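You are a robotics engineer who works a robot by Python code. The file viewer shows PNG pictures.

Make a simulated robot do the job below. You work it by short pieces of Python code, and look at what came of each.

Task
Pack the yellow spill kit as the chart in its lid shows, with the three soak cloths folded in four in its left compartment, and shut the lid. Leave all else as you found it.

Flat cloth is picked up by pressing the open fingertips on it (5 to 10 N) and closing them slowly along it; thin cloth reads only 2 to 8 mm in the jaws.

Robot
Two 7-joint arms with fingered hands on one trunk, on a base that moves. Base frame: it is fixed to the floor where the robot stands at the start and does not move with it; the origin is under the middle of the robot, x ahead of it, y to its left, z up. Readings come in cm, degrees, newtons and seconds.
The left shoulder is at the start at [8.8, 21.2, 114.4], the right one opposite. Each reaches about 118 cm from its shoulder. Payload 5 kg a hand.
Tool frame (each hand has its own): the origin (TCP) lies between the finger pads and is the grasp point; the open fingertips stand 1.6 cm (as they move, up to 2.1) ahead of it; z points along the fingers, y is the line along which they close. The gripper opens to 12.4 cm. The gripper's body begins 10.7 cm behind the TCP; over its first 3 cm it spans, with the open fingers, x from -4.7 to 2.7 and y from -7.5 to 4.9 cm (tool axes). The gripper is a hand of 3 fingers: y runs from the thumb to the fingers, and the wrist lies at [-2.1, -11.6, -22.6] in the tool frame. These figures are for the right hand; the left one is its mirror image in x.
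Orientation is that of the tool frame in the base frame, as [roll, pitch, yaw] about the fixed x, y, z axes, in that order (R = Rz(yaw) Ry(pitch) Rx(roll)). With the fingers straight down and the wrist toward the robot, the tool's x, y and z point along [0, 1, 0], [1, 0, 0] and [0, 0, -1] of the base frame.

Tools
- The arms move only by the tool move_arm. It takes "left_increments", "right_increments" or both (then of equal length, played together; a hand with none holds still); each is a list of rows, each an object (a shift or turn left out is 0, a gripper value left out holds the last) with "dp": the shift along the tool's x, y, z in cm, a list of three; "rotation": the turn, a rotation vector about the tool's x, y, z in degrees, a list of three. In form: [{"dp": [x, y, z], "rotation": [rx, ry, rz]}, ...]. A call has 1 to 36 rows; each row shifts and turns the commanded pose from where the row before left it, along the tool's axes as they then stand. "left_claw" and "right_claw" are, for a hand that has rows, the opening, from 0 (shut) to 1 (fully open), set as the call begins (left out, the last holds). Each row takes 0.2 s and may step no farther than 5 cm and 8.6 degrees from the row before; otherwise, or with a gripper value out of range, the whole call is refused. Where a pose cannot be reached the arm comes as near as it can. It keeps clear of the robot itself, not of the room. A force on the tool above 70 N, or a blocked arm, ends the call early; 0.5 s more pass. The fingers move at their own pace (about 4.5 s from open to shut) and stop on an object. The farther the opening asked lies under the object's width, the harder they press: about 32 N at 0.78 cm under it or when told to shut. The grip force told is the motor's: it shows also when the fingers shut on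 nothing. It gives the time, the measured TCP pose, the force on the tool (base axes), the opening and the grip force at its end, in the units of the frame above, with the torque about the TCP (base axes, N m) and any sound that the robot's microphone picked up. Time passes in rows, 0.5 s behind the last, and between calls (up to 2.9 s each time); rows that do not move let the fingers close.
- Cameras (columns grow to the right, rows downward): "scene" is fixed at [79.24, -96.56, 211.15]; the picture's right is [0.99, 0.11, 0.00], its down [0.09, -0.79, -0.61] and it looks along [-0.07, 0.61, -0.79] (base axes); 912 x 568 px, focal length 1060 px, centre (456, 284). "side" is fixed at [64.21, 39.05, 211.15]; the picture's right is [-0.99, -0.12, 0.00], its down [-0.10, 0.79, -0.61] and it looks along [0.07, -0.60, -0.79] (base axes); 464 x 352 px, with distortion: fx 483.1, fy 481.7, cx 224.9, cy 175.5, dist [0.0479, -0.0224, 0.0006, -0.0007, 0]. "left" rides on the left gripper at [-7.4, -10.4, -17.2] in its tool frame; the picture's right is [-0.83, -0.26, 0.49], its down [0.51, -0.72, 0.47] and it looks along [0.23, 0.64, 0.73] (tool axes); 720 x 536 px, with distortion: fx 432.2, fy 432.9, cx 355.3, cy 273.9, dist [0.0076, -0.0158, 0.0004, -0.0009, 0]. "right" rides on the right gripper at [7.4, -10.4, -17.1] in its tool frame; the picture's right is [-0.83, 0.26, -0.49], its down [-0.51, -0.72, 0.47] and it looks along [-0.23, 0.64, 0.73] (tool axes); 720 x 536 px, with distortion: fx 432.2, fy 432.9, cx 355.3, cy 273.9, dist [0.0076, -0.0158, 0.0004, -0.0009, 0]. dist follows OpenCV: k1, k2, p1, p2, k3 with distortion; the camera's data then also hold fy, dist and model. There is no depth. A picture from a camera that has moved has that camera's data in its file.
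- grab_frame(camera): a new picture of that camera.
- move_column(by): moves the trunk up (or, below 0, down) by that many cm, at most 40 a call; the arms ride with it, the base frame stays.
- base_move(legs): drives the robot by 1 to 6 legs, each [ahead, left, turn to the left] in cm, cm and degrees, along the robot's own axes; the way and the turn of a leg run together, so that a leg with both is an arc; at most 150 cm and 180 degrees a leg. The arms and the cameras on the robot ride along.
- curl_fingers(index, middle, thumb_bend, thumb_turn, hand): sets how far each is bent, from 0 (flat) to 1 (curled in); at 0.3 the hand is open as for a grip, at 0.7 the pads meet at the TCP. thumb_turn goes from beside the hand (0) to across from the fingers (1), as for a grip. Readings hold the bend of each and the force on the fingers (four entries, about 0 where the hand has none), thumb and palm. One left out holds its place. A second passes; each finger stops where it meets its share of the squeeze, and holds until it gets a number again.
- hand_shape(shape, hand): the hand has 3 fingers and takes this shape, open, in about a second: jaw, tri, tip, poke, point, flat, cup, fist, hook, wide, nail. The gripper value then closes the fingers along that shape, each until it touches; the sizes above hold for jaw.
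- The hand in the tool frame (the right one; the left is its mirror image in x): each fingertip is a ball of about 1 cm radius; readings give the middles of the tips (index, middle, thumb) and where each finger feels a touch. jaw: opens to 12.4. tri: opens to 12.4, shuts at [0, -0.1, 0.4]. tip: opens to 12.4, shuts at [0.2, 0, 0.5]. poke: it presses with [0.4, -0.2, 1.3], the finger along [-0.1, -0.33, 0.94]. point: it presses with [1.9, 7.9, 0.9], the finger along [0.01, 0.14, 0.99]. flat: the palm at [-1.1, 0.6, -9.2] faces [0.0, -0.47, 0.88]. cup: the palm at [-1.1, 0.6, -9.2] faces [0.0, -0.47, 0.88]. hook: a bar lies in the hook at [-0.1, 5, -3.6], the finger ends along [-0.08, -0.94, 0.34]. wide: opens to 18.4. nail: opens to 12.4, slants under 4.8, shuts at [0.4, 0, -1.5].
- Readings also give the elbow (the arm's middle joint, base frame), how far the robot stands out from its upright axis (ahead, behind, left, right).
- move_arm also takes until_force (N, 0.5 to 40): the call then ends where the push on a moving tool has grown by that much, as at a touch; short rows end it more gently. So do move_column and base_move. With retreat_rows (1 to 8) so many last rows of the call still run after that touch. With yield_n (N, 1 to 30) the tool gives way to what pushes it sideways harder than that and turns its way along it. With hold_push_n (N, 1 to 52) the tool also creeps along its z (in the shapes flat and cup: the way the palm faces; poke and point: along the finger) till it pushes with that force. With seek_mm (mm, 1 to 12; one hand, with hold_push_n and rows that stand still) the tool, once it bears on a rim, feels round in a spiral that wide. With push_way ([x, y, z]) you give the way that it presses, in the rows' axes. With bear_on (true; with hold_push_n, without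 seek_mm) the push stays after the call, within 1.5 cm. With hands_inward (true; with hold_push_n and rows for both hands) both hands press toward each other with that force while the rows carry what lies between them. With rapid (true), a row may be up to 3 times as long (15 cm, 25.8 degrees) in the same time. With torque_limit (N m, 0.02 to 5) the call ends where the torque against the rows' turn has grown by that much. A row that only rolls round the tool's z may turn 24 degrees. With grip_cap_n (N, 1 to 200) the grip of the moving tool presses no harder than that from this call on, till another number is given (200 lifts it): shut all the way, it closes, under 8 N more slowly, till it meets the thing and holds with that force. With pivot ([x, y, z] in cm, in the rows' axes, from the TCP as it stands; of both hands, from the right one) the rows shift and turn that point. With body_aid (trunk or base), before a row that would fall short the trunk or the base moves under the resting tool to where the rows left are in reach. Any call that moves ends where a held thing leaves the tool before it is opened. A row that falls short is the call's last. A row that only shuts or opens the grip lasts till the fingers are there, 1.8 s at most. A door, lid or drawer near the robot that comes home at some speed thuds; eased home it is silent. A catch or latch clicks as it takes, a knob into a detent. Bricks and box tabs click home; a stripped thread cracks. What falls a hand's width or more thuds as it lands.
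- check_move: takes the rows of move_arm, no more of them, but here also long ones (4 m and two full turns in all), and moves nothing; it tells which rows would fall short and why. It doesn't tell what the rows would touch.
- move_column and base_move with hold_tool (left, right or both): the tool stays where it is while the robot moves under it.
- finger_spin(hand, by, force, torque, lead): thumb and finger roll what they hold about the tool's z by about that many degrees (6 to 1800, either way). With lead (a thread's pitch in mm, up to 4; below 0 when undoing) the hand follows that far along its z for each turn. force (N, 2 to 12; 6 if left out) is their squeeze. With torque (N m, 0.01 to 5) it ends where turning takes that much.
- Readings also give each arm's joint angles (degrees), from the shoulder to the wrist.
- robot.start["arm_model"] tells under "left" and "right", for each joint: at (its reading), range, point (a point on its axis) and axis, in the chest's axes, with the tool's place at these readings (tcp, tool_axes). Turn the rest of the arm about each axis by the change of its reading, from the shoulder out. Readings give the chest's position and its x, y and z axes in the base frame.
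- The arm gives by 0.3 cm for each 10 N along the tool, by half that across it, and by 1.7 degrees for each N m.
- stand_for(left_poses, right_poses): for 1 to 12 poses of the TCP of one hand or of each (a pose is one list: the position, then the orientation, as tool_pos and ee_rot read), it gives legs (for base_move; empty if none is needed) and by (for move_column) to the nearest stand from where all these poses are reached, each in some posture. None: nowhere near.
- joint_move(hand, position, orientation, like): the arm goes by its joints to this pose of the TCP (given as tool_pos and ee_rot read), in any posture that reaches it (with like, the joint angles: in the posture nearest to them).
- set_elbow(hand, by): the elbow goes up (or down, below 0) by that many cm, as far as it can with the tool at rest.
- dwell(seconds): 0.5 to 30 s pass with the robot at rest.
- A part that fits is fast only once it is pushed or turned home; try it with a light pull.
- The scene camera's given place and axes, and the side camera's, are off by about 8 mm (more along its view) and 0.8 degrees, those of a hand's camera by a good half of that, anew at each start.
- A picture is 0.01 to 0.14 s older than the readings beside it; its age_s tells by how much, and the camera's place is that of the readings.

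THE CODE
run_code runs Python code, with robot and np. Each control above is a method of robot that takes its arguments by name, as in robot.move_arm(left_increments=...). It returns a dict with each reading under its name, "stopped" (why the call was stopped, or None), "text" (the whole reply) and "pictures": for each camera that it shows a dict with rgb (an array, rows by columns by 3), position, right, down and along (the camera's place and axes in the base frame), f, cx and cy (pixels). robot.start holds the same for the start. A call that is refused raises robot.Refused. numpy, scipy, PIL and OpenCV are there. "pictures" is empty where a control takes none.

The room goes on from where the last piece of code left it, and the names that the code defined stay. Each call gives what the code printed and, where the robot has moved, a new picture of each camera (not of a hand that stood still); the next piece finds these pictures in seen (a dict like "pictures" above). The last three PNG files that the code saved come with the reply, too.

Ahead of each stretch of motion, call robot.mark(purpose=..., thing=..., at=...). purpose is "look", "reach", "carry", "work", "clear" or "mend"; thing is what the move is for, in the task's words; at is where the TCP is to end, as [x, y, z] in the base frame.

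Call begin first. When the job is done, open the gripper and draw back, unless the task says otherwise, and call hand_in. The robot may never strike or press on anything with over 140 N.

Request:
begin()

```text
The code runs in /workdir/runs/start0.
clock: 0.0
left_tool_pos: [83.01, -0.84, 126.2]
left_ee_rot: [-179.9, 0.2, 90.2]
left_ft_force: [0.0, 0.0, 0.0]
left_torque: [0.0, 0.0, 0.0]
left_opening: 12.38
left_finger_force: 0.0
left_shape: jaw
left_bend: [0.3, 0.3, 0.3, 0.97]
left_finger forces: [0.0, 0.0, 0.0, 0.0, 0.1, 0.0]
left_fingertips: [[-0.88, 7.04, 0.33], [1.63, 7.12, 0.47], [-0.06, -7.18, 0.2]]
left_joint angles: [140.9, 22.1, -72.9, 82.1, 70.9, -96.6, 56.5]
left_elbow: [52.02, 36.02, 129.2]
right_tool_pos: [54.88, -56.9, 124.23]
right_ee_rot: [-179.9, 0.1, 89.8]
right_ft_force: [0.0, 0.0, 0.0]
right_torque: [0.0, 0.0, 0.0]
right_opening: 12.38
right_finger_force: 0.0
right_shape: jaw
right_bend: [0.3, 0.3, 0.3, 0.97]
right_finger forces: [0.0, 0.0, 0.1, 0.0, 0.0, 0.0]
right_fingertips: [[0.84, 7.1, 0.41], [-1.65, 7.15, 0.59], [0.01, -7.15, 0.22]]
right_joint angles: [42.4, 91.1, 33.3, 107.1, 92.4, -95.1, 17.9]
right_elbow: [11.3, -68.97, 117.79]
trunk travel left (down, up): [-33.6, 22.7]
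robot x, y, heading: [0.2, -0.19, 0.3]
stands out: [92.0, 29.0, 45.0, 76.0]
chest position: [7.17, 0.0, 115.52]
chest axes: [[0.8363, 0.0001, -0.5483], [-0.0001, 1.0, 0.0], [0.5483, 0.0, 0.8363]]
at 0 s; pictures: scene, right, left, side
```

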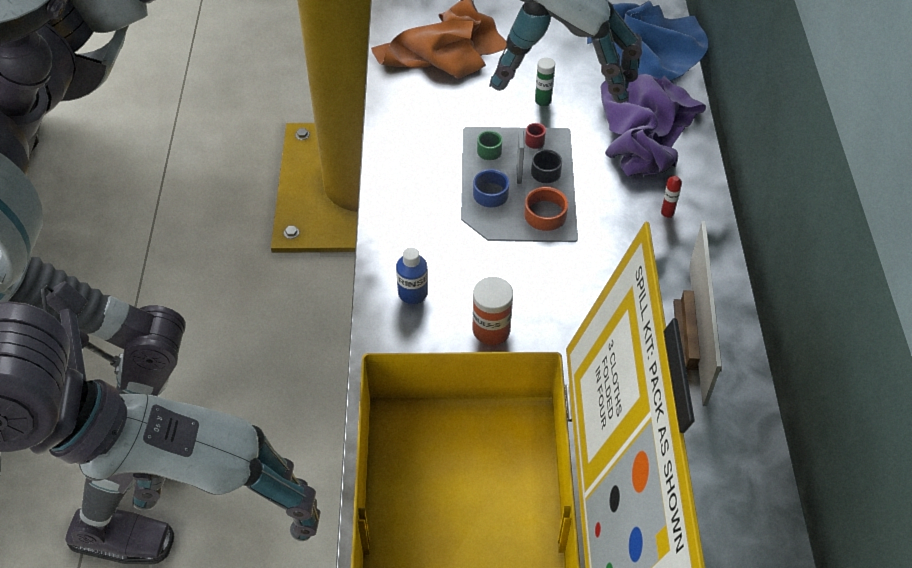

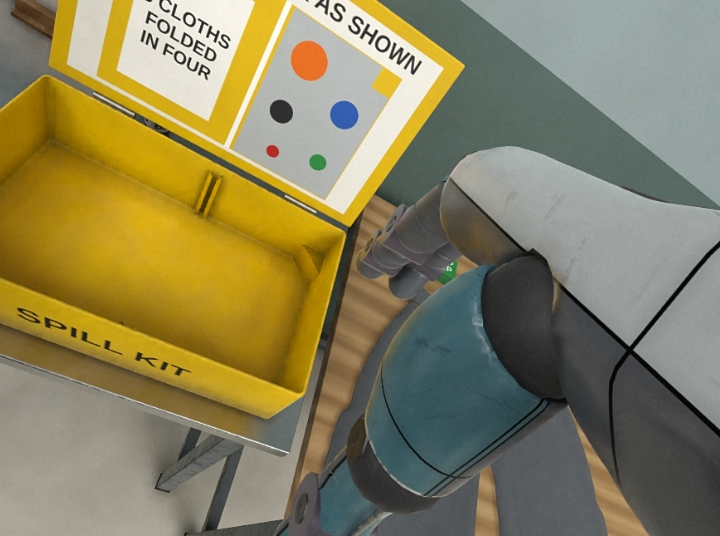

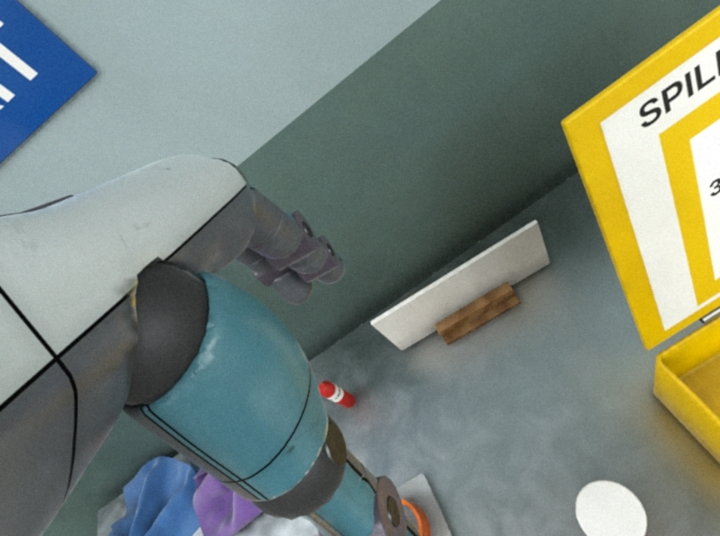

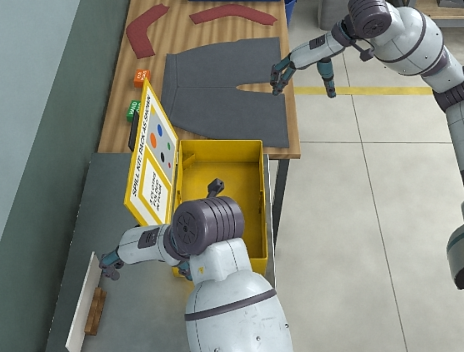

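```python
import numpy as np, cv2, json
from PIL import Image
S=robot.start
print(S.keys())
for k,v in S['pictures'].items():
    print(k,{a:(b if a!='rgb' else b.shape) for a,b in v.items()})
print(json.dumps(S['arm_model'],default=lambda o: o.tolist()))
def crop(img,box,scale,name):
    x0,y0,x1,y1=box
    im=Image.fromarray(img[y0:y1,x0:x1]).resize((int((x1-x0)*scale),int((y1-y0)*scale)),Image.LANCZOS)
    im.save(name)
P0=S['pictures']
crop(P0['scene']['rgb'],(340,0,760,290),3,'a.png')
crop(P0['scene']['rgb'],(330,200,760,568),3,'b.png')
crop(P0['right']['rgb'],(0,0,480,460),2.5,'c.png')
```

```text
dict_keys(['stopped', 'text', 'clock', 'left_tool_pos', 'left_ee_rot', 'left_ft_force', 'left_torque', 'left_opening', 'left_finger_force', 'left_shape', 'left_bend', 'left_finger forces', 'left_fingertips', 'left_joint angles', 'left_elbow', 'right_tool_pos', 'right_ee_rot', 'right_ft_force', 'right_torque', 'right_opening', 'right_finger_force', 'right_shape', 'right_bend', 'right_finger forces', 'right_fingertips', 'right_joint angles', 'right_elbow', 'trunk travel left (down, up)', 'robot x, y, heading', 'stands out', 'chest position', 'chest axes', 'pictures', 'arm_model'])
scene {'position': array([ 79.24, -96.56, 211.15]), 'right': array([0.9934, 0.1147, 0.    ]), 'down': array([ 0.0909, -0.7876, -0.6095]), 'along': array([-0.0699,  0.6055, -0.7928]), 'f': 1059.9, 'cx': 456.0, 'cy': 284.0, 'age_s': 0.1, 'rgb': (568, 912, 3)}
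right {'position': array([ 44.45, -49.42, 141.4 ]), 'right': array([ 0.2599, -0.8301,  0.4935]), 'down': array([-0.7236, -0.5057, -0.4696]), 'along': array([ 0.6393, -0.235 , -0.7321]), 'f': 432.2, 'cx': 355.3, 'cy': 273.9, 'fy': 432.9, 'dist': array([ 0.0076, -0.0158,  0.0004, -0.0009,  0.    ]), 'model': 'radial', 'age_s': 0.078, 'rgb': (536, 720, 3)}
left {'position': array([ 72.62,  -8.17, 143.37]), 'right': array([-0.258 , -0.8332, -0.489 ]), 'down': array([-0.7247,  0.5016, -0.4724]), 'along': array([ 0.639 ,  0.2326, -0.7332]), 'f': 432.2, 'cx': 355.3, 'cy': 273.9, 'fy': 432.9, 'dist': array([ 0.0076, -0.0158,  0.0004, -0.0009,  0.    ]), 'model': 'radial', 'age_s': 0.099, 'rgb': (536, 720, 3)}
side {'position': array([ 64.21,  39.05, 211.15]), 'right': array([-0.9924, -0.1232,  0.    ]), 'down': array([-0.0978,  0.7877, -0.6083]), 'along': array([ 0.0749, -0.6037, -0.7937]), 'f': 483.1, 'cx': 224.9, 'cy': 175.5, 'fy': 481.7, 'dist': array([ 0.0479, -0.0224,  0.0006, -0.0007,  0.    ]), 'model': 'radial', 'age_s': 0.078, 'rgb': (352, 464, 3)}
{"left": {"at": [140.88, 22.1, -72.9, 82.1, 70.92, -96.64, 56.49], "range": [[-66.0, 170.0], [-23.0, 147.0], [-147.0, 147.0], [2.0, 144.0], [-164.0, 164.0], [-115.0, 115.0], [-172.0, 172.0]], "point": [[2.0, 12.79, 0.0], [2.0, 21.17, 0.0], [10.39, 26.57, 10.32], [29.96, 35.99, 36.06], [33.16, 26.1, 46.28], [35.53, 1.31, 63.06], [40.71, 1.31, 61.19]], "axis": [[0.0, -1.0, 0.0], [-0.7759, 0.0, 0.6309], [-0.5846, -0.3762, -0.7189], [0.8113, -0.2724, -0.5172], [-0.0791, 0.8255, -0.5588], [-0.2822, -0.5562, -0.7817], [-0.9405, -0.0003, 0.3397]], "slides": [false, false, false, false, false, false, false], "tcp": [57.56, -0.84, 50.52], "tool_axes": [[-0.0019, 1.0, -0.0045], [0.8373, 0.0041, 0.5467], [0.5467, -0.0027, -0.8373]]}, "right":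 {"at": [42.42, 91.14, 33.28, 107.08, 92.43, -95.06, 17.92], "range": [[-66.0, 170.0], [-23.0, 147.0], [-147.0, 147.0], [2.0, 144.0], [-164.0, 164.0], [-115.0, 115.0], [-172.0, 172.0]], "point": [[2.0, -12.8, 0.0], [2.0, -21.17, 0.0], [1.81, -35.52, 0.21], [2.24, -68.96, 4.18], [5.85, -68.09, 18.28], [13.06, -58.96, 45.96], [18.24, -58.97, 44.09]], "axis": [[0.0, -1.0, 0.0], [-0.7382, 0.0, -0.6746], [-0.0134, -0.9998, 0.0147], [-0.9689, 0.0166, 0.2469], [0.2401, 0.3041, 0.9219], [0.1007, -0.9523, 0.2879], [0.9405, -0.0032, -0.3397]], "slides": [false, false, false, false, false, false, false], "tcp": [35.1, -56.89, 33.42], "tool_axes": [[0.004, 1.0, 0.0016], [0.8373, -0.0042, 0.5467], [0.5467, -0.0009, -0.8373]]}}
at 0 s; pictures: a.png, b.png, c.png
```

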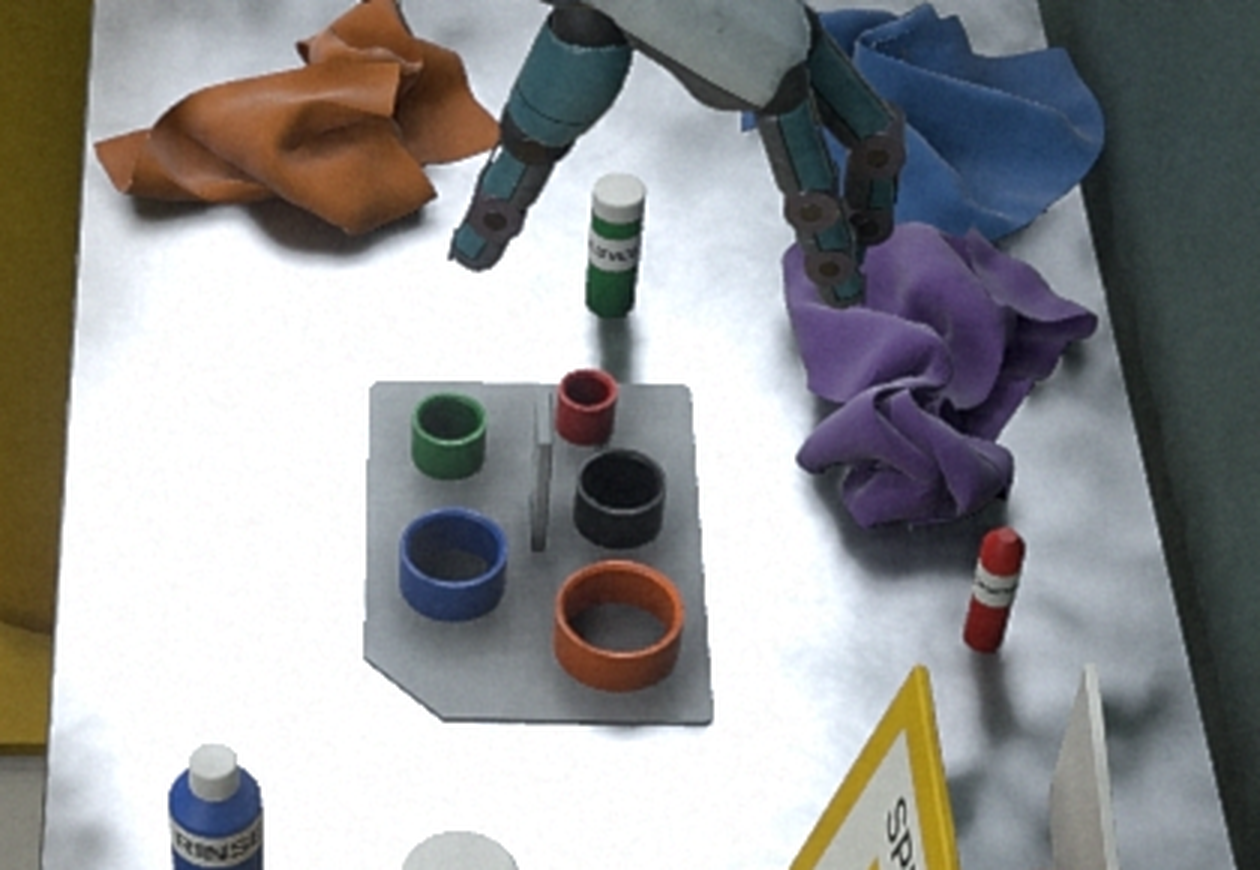

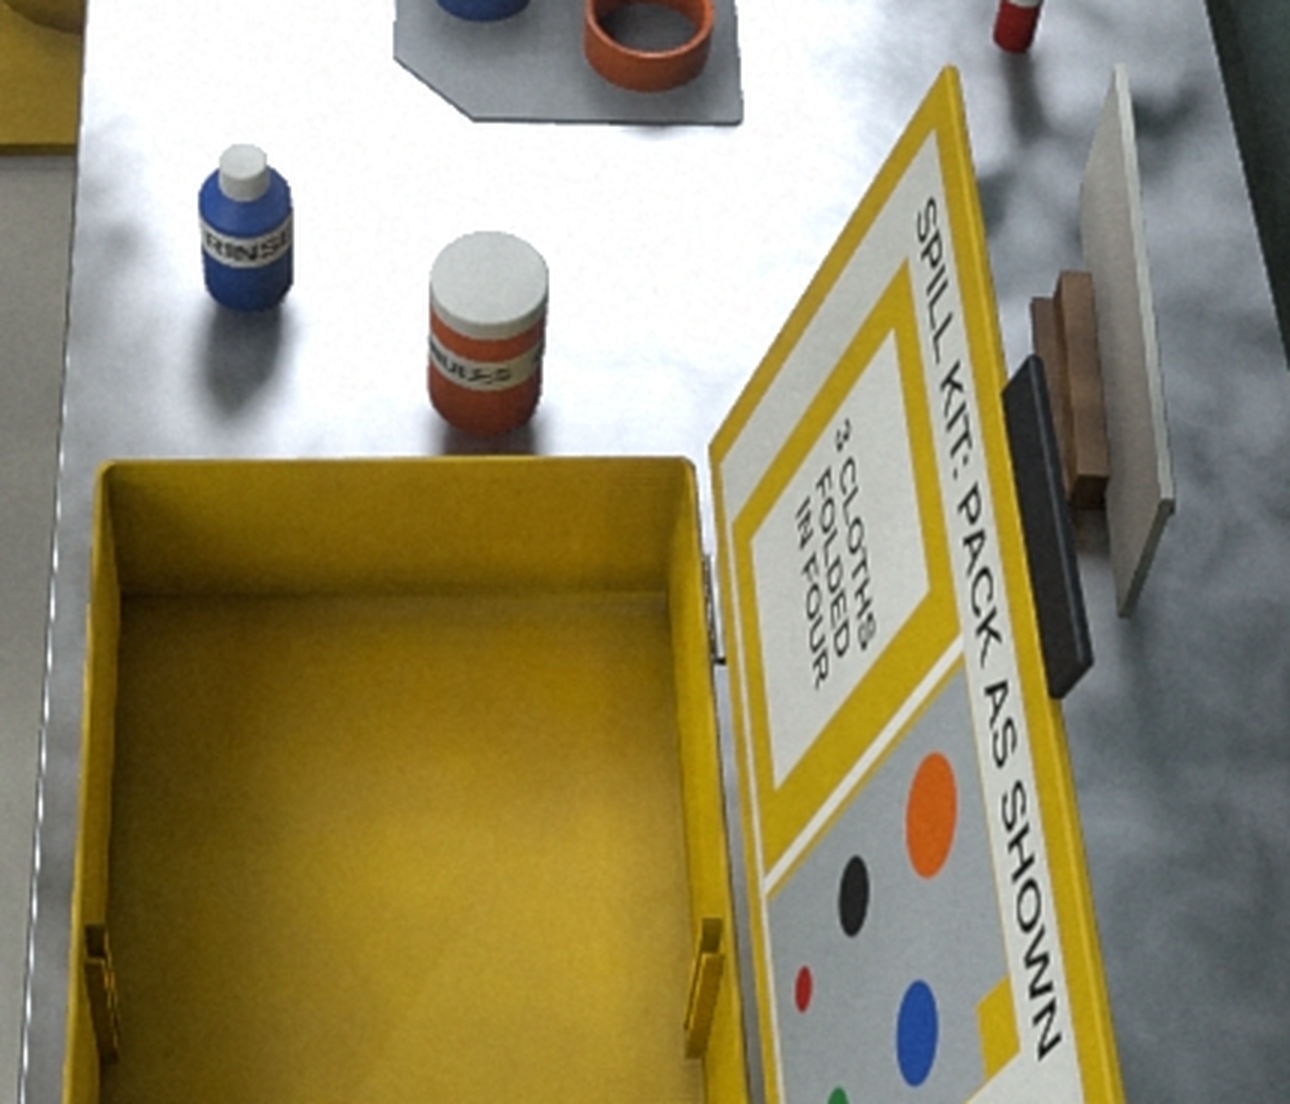

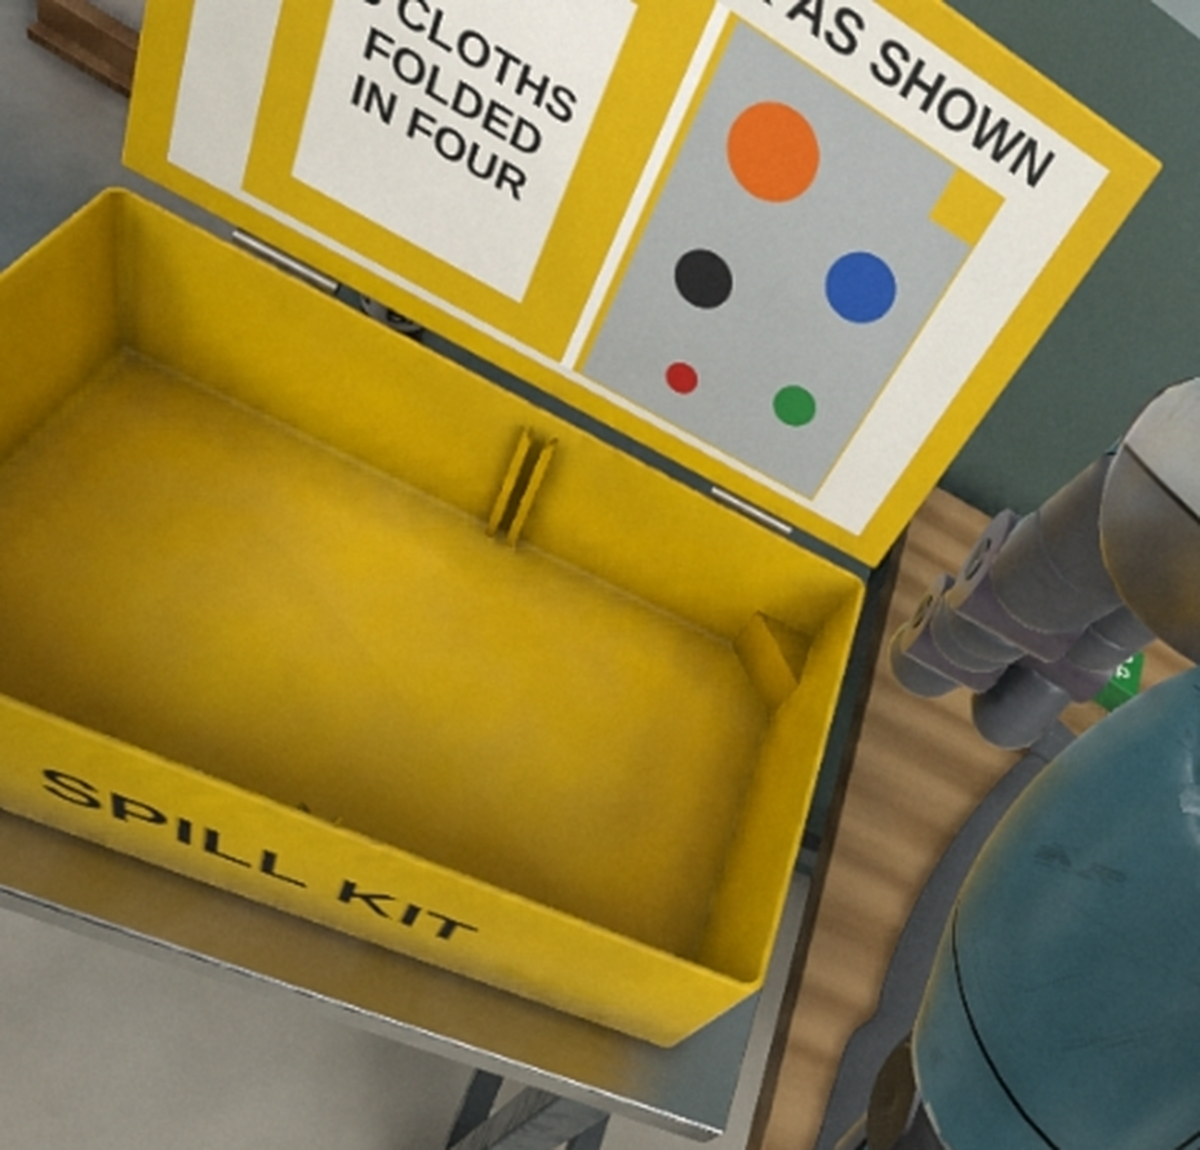

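```python
def ray(c,u,v):
    fx=c['f']; fy=c.get('fy',fx)
    if 'dist' in c:
        K=np.array([[fx,0,c['cx']],[0,fy,c['cy']],[0,0,1]])
        p=cv2.undistortPoints(np.array([[[u,v]]],float),K,np.array(c['dist'],float))[0,0]
    else: p=np.array([(u-c['cx'])/fx,(v-c['cy'])/fy])
    d=np.array(c['right'])*p[0]+np.array(c['down'])*p[1]+np.array(c['along'])
    return np.array(c['position'],float),d/np.linalg.norm(d)
def onz(c,u,v,z):
    o,d=ray(c,u,v); return o+d*(z-o[2])/d[2]
def proj(c,P):
    P=np.atleast_2d(np.array(P,float))-np.array(c['position'])
    x=P@np.array(c['right']);y=P@np.array(c['down']);z=P@np.array(c['along'])
    x=x/z;y=y/z
    if 'dist' in c:
        k1,k2,p1,p2,k3=c['dist']; r2=x*x+y*y
        f=1+k1*r2+k2*r2*r2+k3*r2**3
        x,y=x*f+2*p1*x*y+p2*(r2+2*x*x), y*f+p1*(r2+2*y*y)+2*p2*x*y
    return np.stack([c['cx']+c['f']*x,c['cy']+c.get('fy',c['f'])*y],1)
def tri(*obs):
    A=np.zeros((3,3));b=np.zeros(3);rs=[]
    for c,u,v in obs:
        o,d=ray(c,u,v);M=np.eye(3)-np.outer(d,d);A+=M;b+=M@o;rs.append((o,d))
    p=np.linalg.solve(A,b)
    return p.round(2),[round(float(np.linalg.norm(np.cross(p-o,d))),2) for o,d in rs]
np.set_printoptions(suppress=True,precision=2,linewidth=150)
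from PIL import ImageDraw
def gcrop(img,box,scale,name,step=20,pts=None):
    x0,y0,x1,y1=box
    im=Image.fromarray(np.ascontiguousarray(img[y0:y1,x0:x1])).resize((int((x1-x0)*scale),int((y1-y0)*scale)),Image.BICUBIC)
    d=ImageDraw.Draw(im)
    for x in range((x0//step+1)*step,x1,step):
        X=(x-x0+.5)*scale; d.line([X,0,X,8],fill=(255,0,0)); d.text((X+2,8),str(x),fill=(255,0,0))
    for y in range((y0//step+1)*step,y1,step):
        Y=(y-y0+.5)*scale; d.line([0,Y,8,Y],fill=(255,0,0)); d.text((10,Y-5),str(y),fill=(255,0,0))
    if pts is not None:
        for (u,v) in pts:
            X=(u-x0+.5)*scale;Y=(v-y0+.5)*scale
            d.line([X-5,Y,X+5,Y],fill=(255,0,255));d.line([X,Y-5,X,Y+5],fill=(255,0,255))
    im.save(name)
gcrop(P0['side']['rgb'],(50,60,310,352),4,'a.png')
gcrop(P0['left']['rgb'],(300,100,720,536),2.5,'b.png')
gcrop(P0['right']['rgb'],(0,40,240,200),5,'c.png')
```

```text
at 0 s; pictures: a.png, b.png, c.png
```

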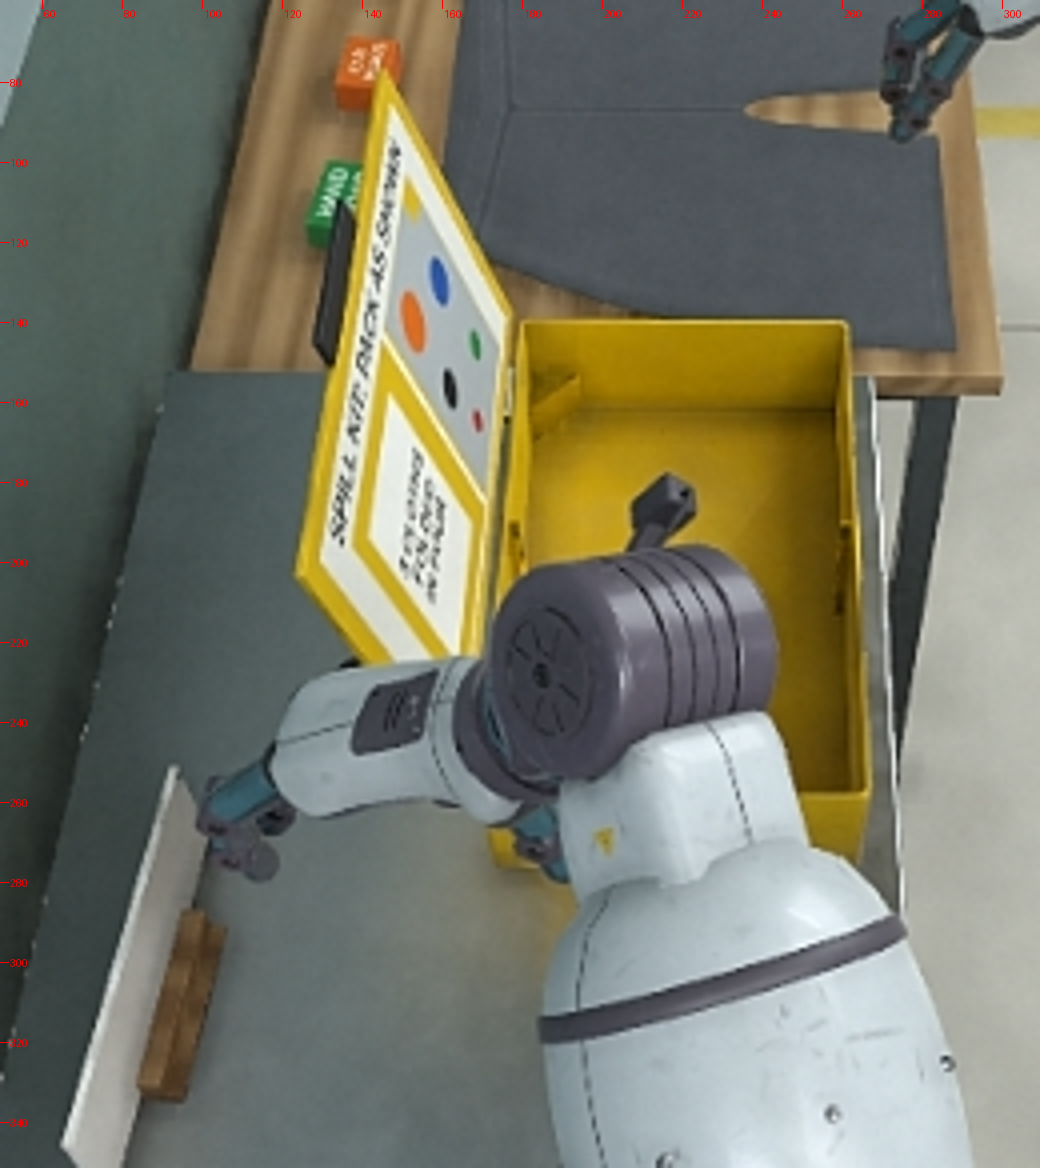

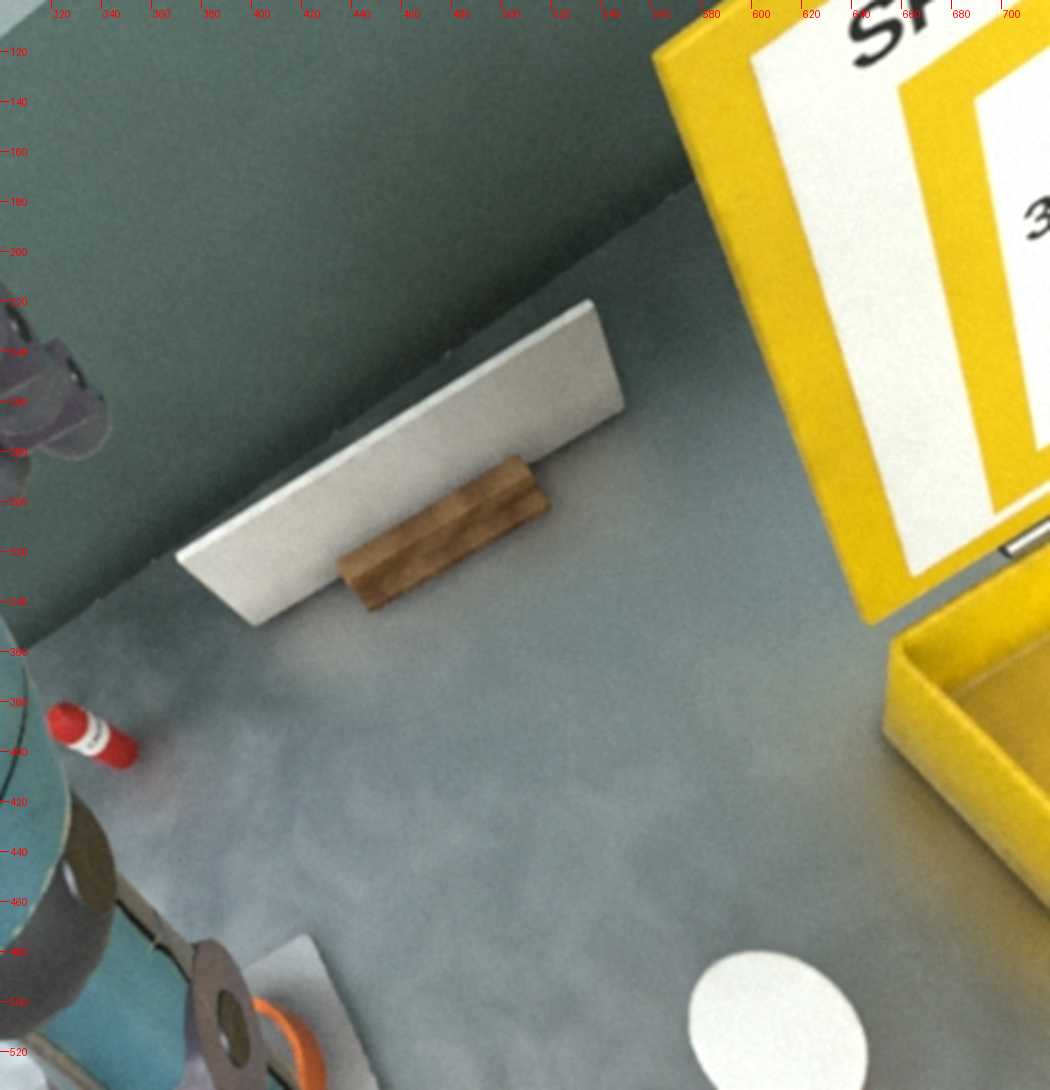

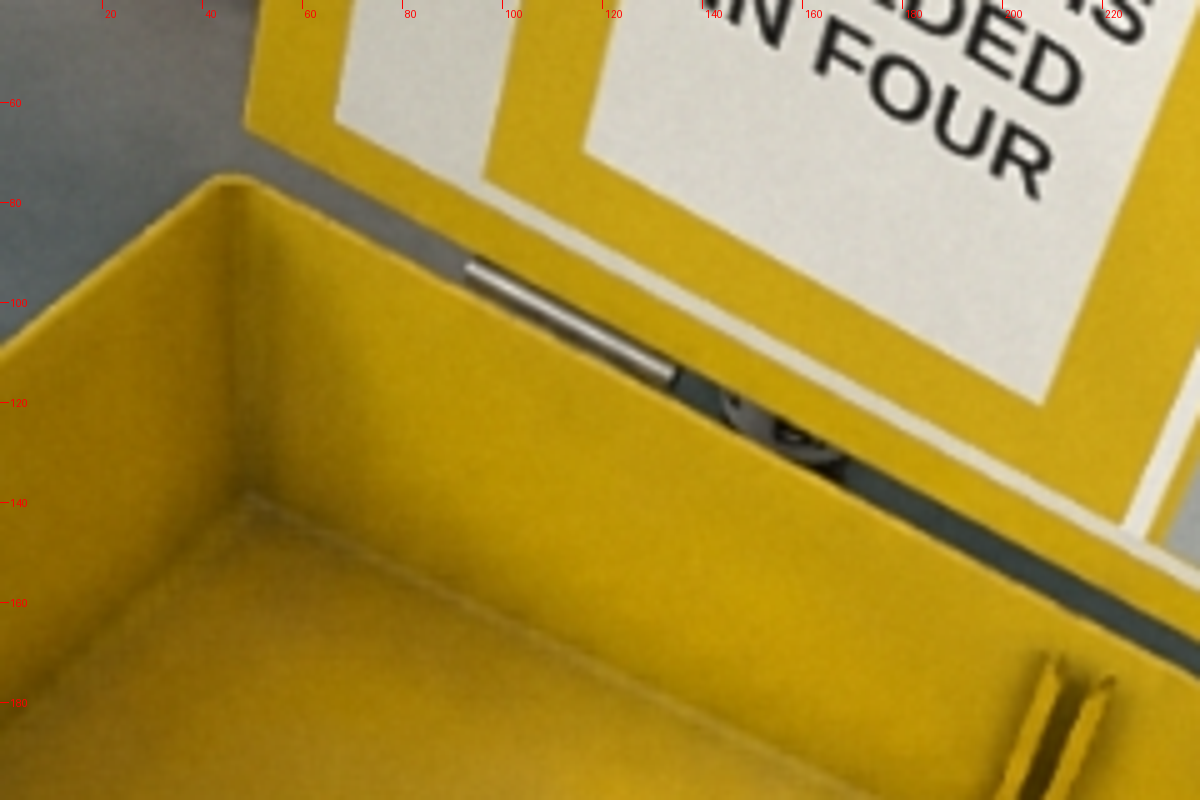

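```python
sc,rc,lc,sd=P0['scene'],P0['right'],P0['left'],P0['side']
def b(u,v): return (330+u/3-.5,200+v/3-.5)
def a(u,v): return (340+u/3-.5,v/3-.5)
def s4(u,v): return (50+u/4-.5,60+v/4-.5)
def l25(u,v): return (300+u/2.5-.5,100+v/2.5-.5)
def r25(u,v): return (u/2.5-.5,v/2.5-.5)
print('box rim back-left',tri((sc,*b(692,459)),(rc,*r25(117,186)),(lc,*l25(895,642))))
print('box rim front-left',tri((sc,*b(100,464)),(sd,*s4(868,793))))
print('box rim back-right',tri((rc,*r25(866,584)),(sd,*s4(520,321))))
print('box rim front-right',tri((rc,*r25(758,984)),(sd,*s4(848,321))))
print('box floor back-left',tri((sc,*b(668,594)),(rc,*r25(124,348))))
print('lid top-left',tri((sc,*b(948,68)),(lc,*l25(654,57)),(sd,*s4(300,572))))
print('lid top-right',tri((rc,*r25(1161,165)),(sd,*s4(385,72))))
print('lid bottom-left',tri((sc,*b(710,447)),(lc,*l25(870,625)),(rc,*r25(123,160))))
print('lid bottom-right',tri((rc,*r25(872,567)),(sd,*s4(512,315))))
print('div top far',tri((sc,*b(1121,66)),(lc,*l25(178,556)),(sd,*s4(66,1142))))
print('div top near',tri((sc,*b(1168,503)),(lc,*l25(590,301)),(sd,*s4(173,767))))
print('div bottom near',tri((sc,*b(1120,613)),(lc,*l25(624,406))))
print('div bottom far',tri((sc,*b(1080,200)),(lc,*l25(254,626))))
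print('tray corner',tri((sc,*a(712,718)),(lc,*l25(308,935))))
print('table front right corner',tri((rc,*r25(722,1134)),(sd,*s4(872,378))))
print('red top',tri((sc,*a(1005,538)),(lc,*l25(62,717))))
print('orange top',tri((sc,*b(489,277)),(lc,*l25(778,1035))))
print('handle',tri((sc,*b(1036,356)),(sd,*s4(318,345))),tri((sc,*b(1092,664)),(sd,*s4(338,203))))
```

```text
box rim back-left (array([ 84.71, -18.71,  96.88]), [0.86, 0.34, 0.75])
box rim front-left (array([ 59.67, -22.14,  97.13]), [1.11, 1.11])
box rim back-right (array([ 90.99, -60.86,  95.58]), [0.45, 0.45])
box rim front-right (array([ 64.85, -63.08,  96.67]), [0.6, 0.6])
box floor back-left (array([ 83.55, -20.12,  87.77]), [0.01, 0.01])
lid top-left (array([ 92.41, -17.47, 122.74]), [1.26, 0.52, 1.16])
lid top-right (array([ 98.34, -59.73, 121.94]), [0.1, 0.1])
lid bottom-left (array([ 85.47, -18.36,  97.61]), [0.94, 0.76, 0.43])
lid bottom-right (array([ 91.51, -60.57,  96.56]), [0.45, 0.45])
div top far (array([104.08,   6.36,  97.25]), [1.34, 0.31, 1.25])
div top near (array([105.47, -18.07,  96.76]), [1.28, 0.51, 1.11])
div bottom near (array([104.63, -17.73,  86.79]), [0.68, 0.68])
div bottom far (array([103.31,   6.44,  86.9 ]), [0.83, 0.83])
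tray corner (array([86.42,  9.86, 86.66]), [0.86, 0.86])
table front right corner (array([ 62.24, -67.84,  84.32]), [0.77, 0.77])
red top (array([99.6 , 16.1 , 95.21]), [0.61, 0.61])
orange top (array([74.97, -7.66, 93.95]), [0.89, 0.89])
handle (array([ 94.81, -32.32, 125.09]), [0.93, 0.93]) (array([ 96.43, -43.98, 125.04]), [0.93, 0.93])
at 0 s; pictures: none, as the robot has not moved
```

```python
def ortho(c,z,xr,yr,res,name=None,grid=10,ret=False):
    # picture: up = +x, left = +y
    xs=np.arange(xr[1],xr[0],-1/res); ys=np.arange(yr[1],yr[0],-1/res)
    Y,X=np.meshgrid(ys,xs)
    Pp=np.stack([X.ravel(),Y.ravel(),np.full(X.size,z)],1)
    uv=proj(c,Pp).astype(np.float32)
    dz=(Pp-np.array(c['position']))@np.array(c['along'])
    uv[dz<1]=-100
    im=cv2.remap(np.ascontiguousarray(c['rgb']),uv[:,0].reshape(X.shape),uv[:,1].reshape(X.shape),cv2.INTER_CUBIC)
    if ret: return im
    I=Image.fromarray(im);d=ImageDraw.Draw(I,'RGBA')
    for x in range(int(np.ceil(xr[0]/grid))*grid,int(xr[1])+1,grid):
        v=(xr[1]-x)*res; d.line([0,v,I.width,v],fill=(255,0,0,70)); d.text((2,v),str(x),fill=(255,0,0))
    for y in range(int(np.ceil(yr[0]/grid))*grid,int(yr[1])+1,grid):
        u=(yr[1]-y)*res; d.line([u,0,u,I.height],fill=(255,0,0,70)); d.text((u+2,2),str(y),fill=(255,0,0))
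    if name: I.save(name)
    return I
ortho(sc,86.5,(40,125),(-70,75),9,'a.png')
for p in [(271,251),(285,123),(355,251),(291,232),(302,133)]: print(p,onz(sc,*p,1))
for z in (0,50,100): print(z,onz(sc,326,190,z),onz(sc,299,0,z),onz(sc,371,0,z))
gcrop(sc['rgb'],(250,0,420,270),4,'b.png')
```

```text
(271, 251) [12.4 69.1  1. ]
(285, 123) [  6.02 115.52   1.  ]
(355, 251) [33.78 71.57  1.  ]
(291, 232) [16.16 75.96  1.  ]
(302, 133) [ 11.61 112.12   1.  ]
0 [22.13 92.45  0.  ] [ -1.74 171.63   0.  ] [ 20.9  174.25   0.  ]
50 [35.65 47.69 50.  ] [ 17.44 108.13  50.  ] [ 34.72 110.12  50.  ]
100 [ 49.18   2.94 100.  ] [ 36.61  44.62 100.  ] [ 48.53  45.99 100.  ]
at 0 s; pictures: a.png, b.png
```

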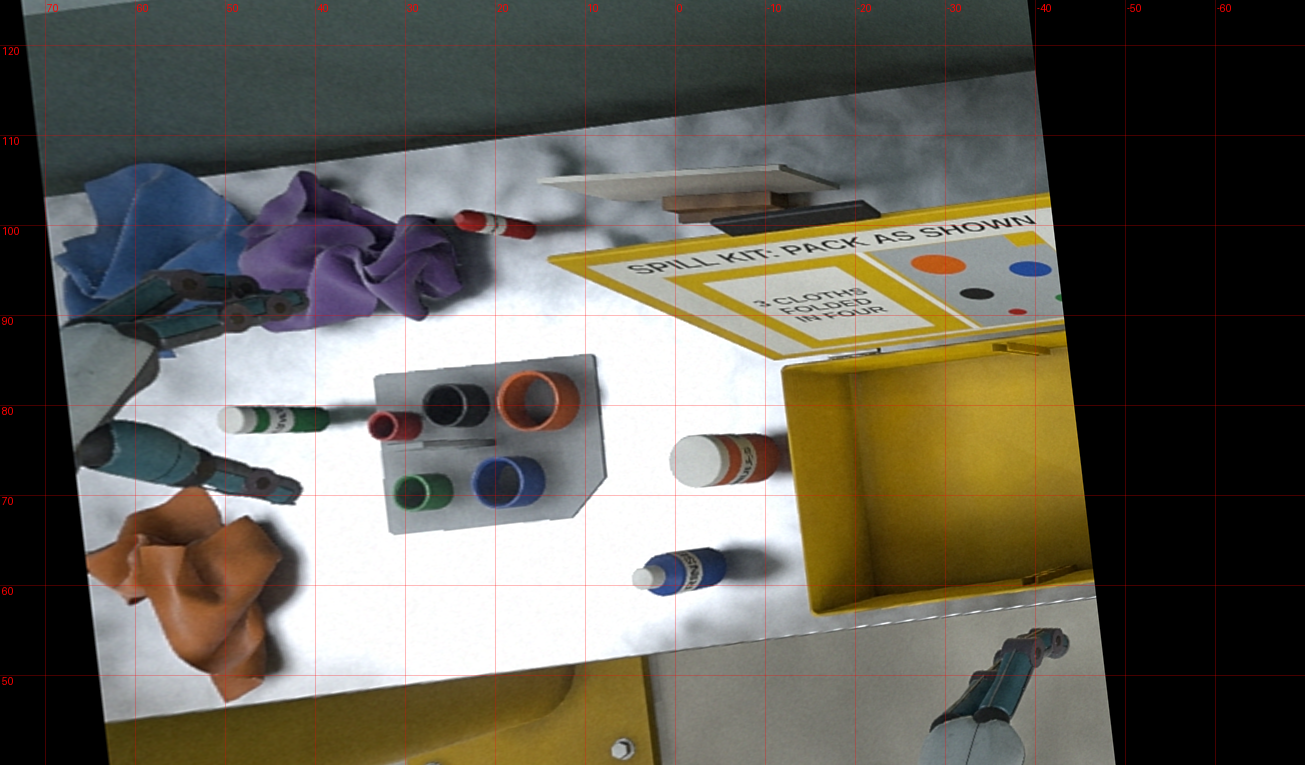

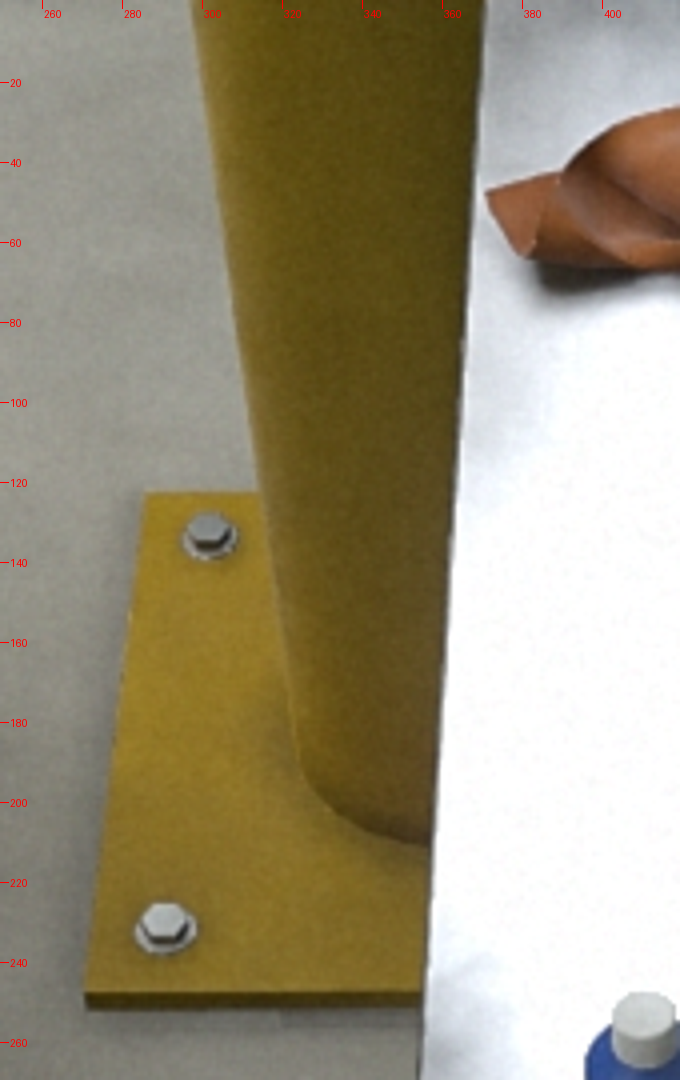

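```python
import time
from scipy.spatial.transform import Rotation as Rot
def Rm(e): return Rot.from_euler('xyz',e,degrees=True).as_matrix()
def tips(r,h):
    return np.array(r[h+'_tool_pos'])+np.array(r[h+'_fingertips'])@Rm(r[h+'_ee_rot']).T
print('black',tri((rc,156,125),(sd,137,225)))
for z in (87,90,93,96): print(z,onz(rc,156,125,z),onz(sd,137,225,z))
tl,tr=tips(S,'left'),tips(S,'right')
print(proj(sc,tl),proj(sc,tr),proj(sd,tl),proj(sd,tr),proj(sc,rc['position']))
gcrop(sc['rgb'],(470,20,660,130),6,'a.png',10,proj(sc,tl))
gcrop(sc['rgb'],(260,460,400,568),8,'b.png',10,proj(sc,tr))
gcrop(rc['rgb'],(170,140,450,330),4.5,'c.png',10,proj(rc,tr))
```

```text
black (array([ 96.62, -29.63,  90.34]), [2.52, 2.52])
87 [ 96.84 -27.55  87.  ] [ 99.74 -33.55  87.  ]
90 [ 93.95 -28.75  90.  ] [ 98.88 -31.8   90.  ]
93 [ 91.06 -29.96  93.  ] [ 98.02 -30.04  93.  ]
96 [ 88.17 -31.17  96.  ] [ 97.16 -28.29  96.  ]
[[640.37  98.56]
 [640.99  85.15]
 [519.96  83.73]] [[316.46 504.88]
 [311.64 531.59]
 [158.54 495.02]] [[118.67 264.12]
 [115.02 276.26]
 [190.32 275.49]] [[278.14  93.23]
 [278.47  87.28]
 [333.37  95.1 ]] [[ 97.84 311.31]]
at 0 s; pictures: a.png, b.png, c.png
```

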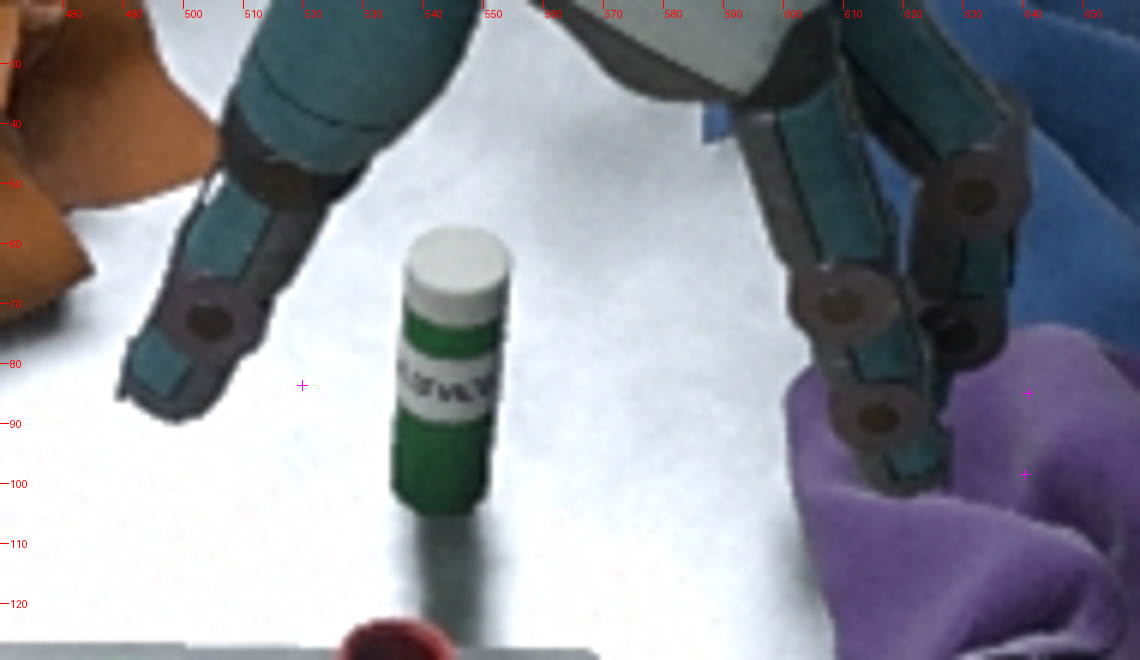

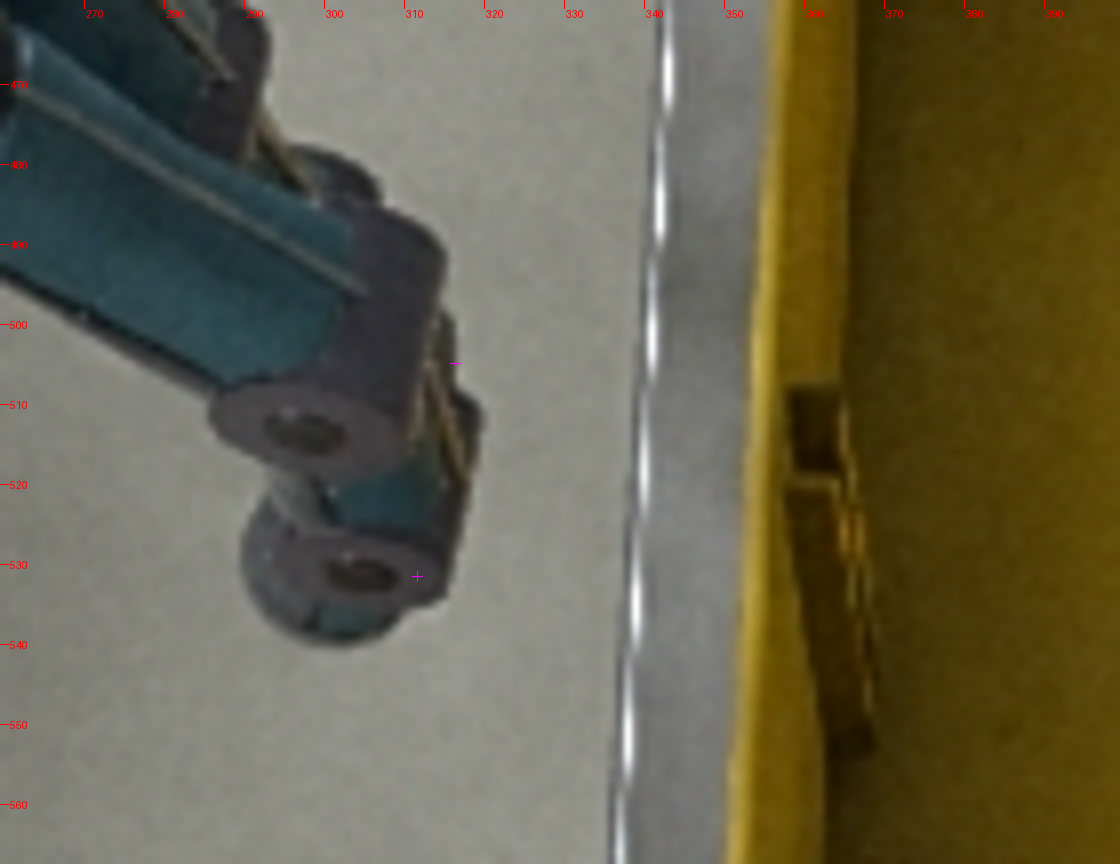

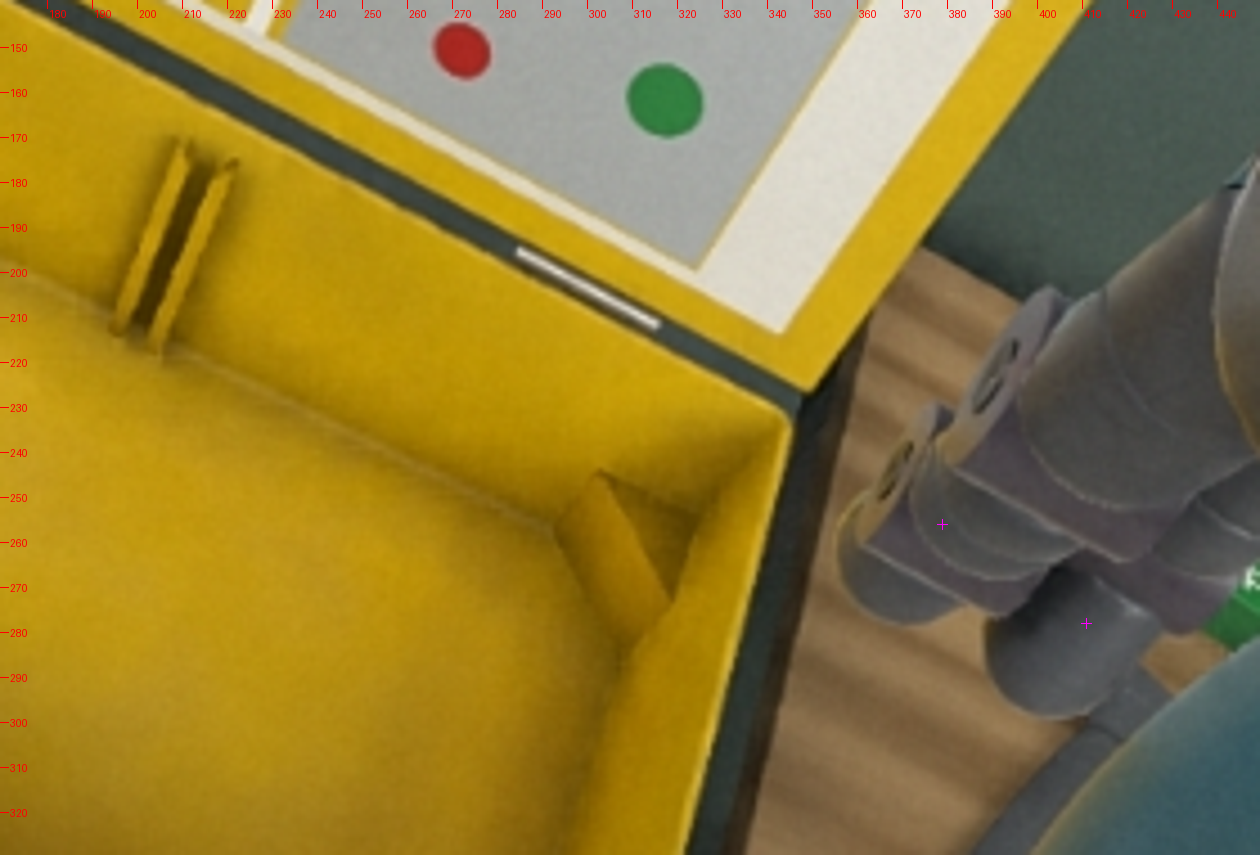

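```python
gcrop(sc['rgb'],(550,210,730,400),6,'a.png',10)
gcrop(sc['rgb'],(540,390,730,568),6,'b.png',10)
gcrop(rc['rgb'],(30,0,480,240),3,'c.png',20)
```

```text
at 0 s; pictures: a.png, b.png, c.png
```

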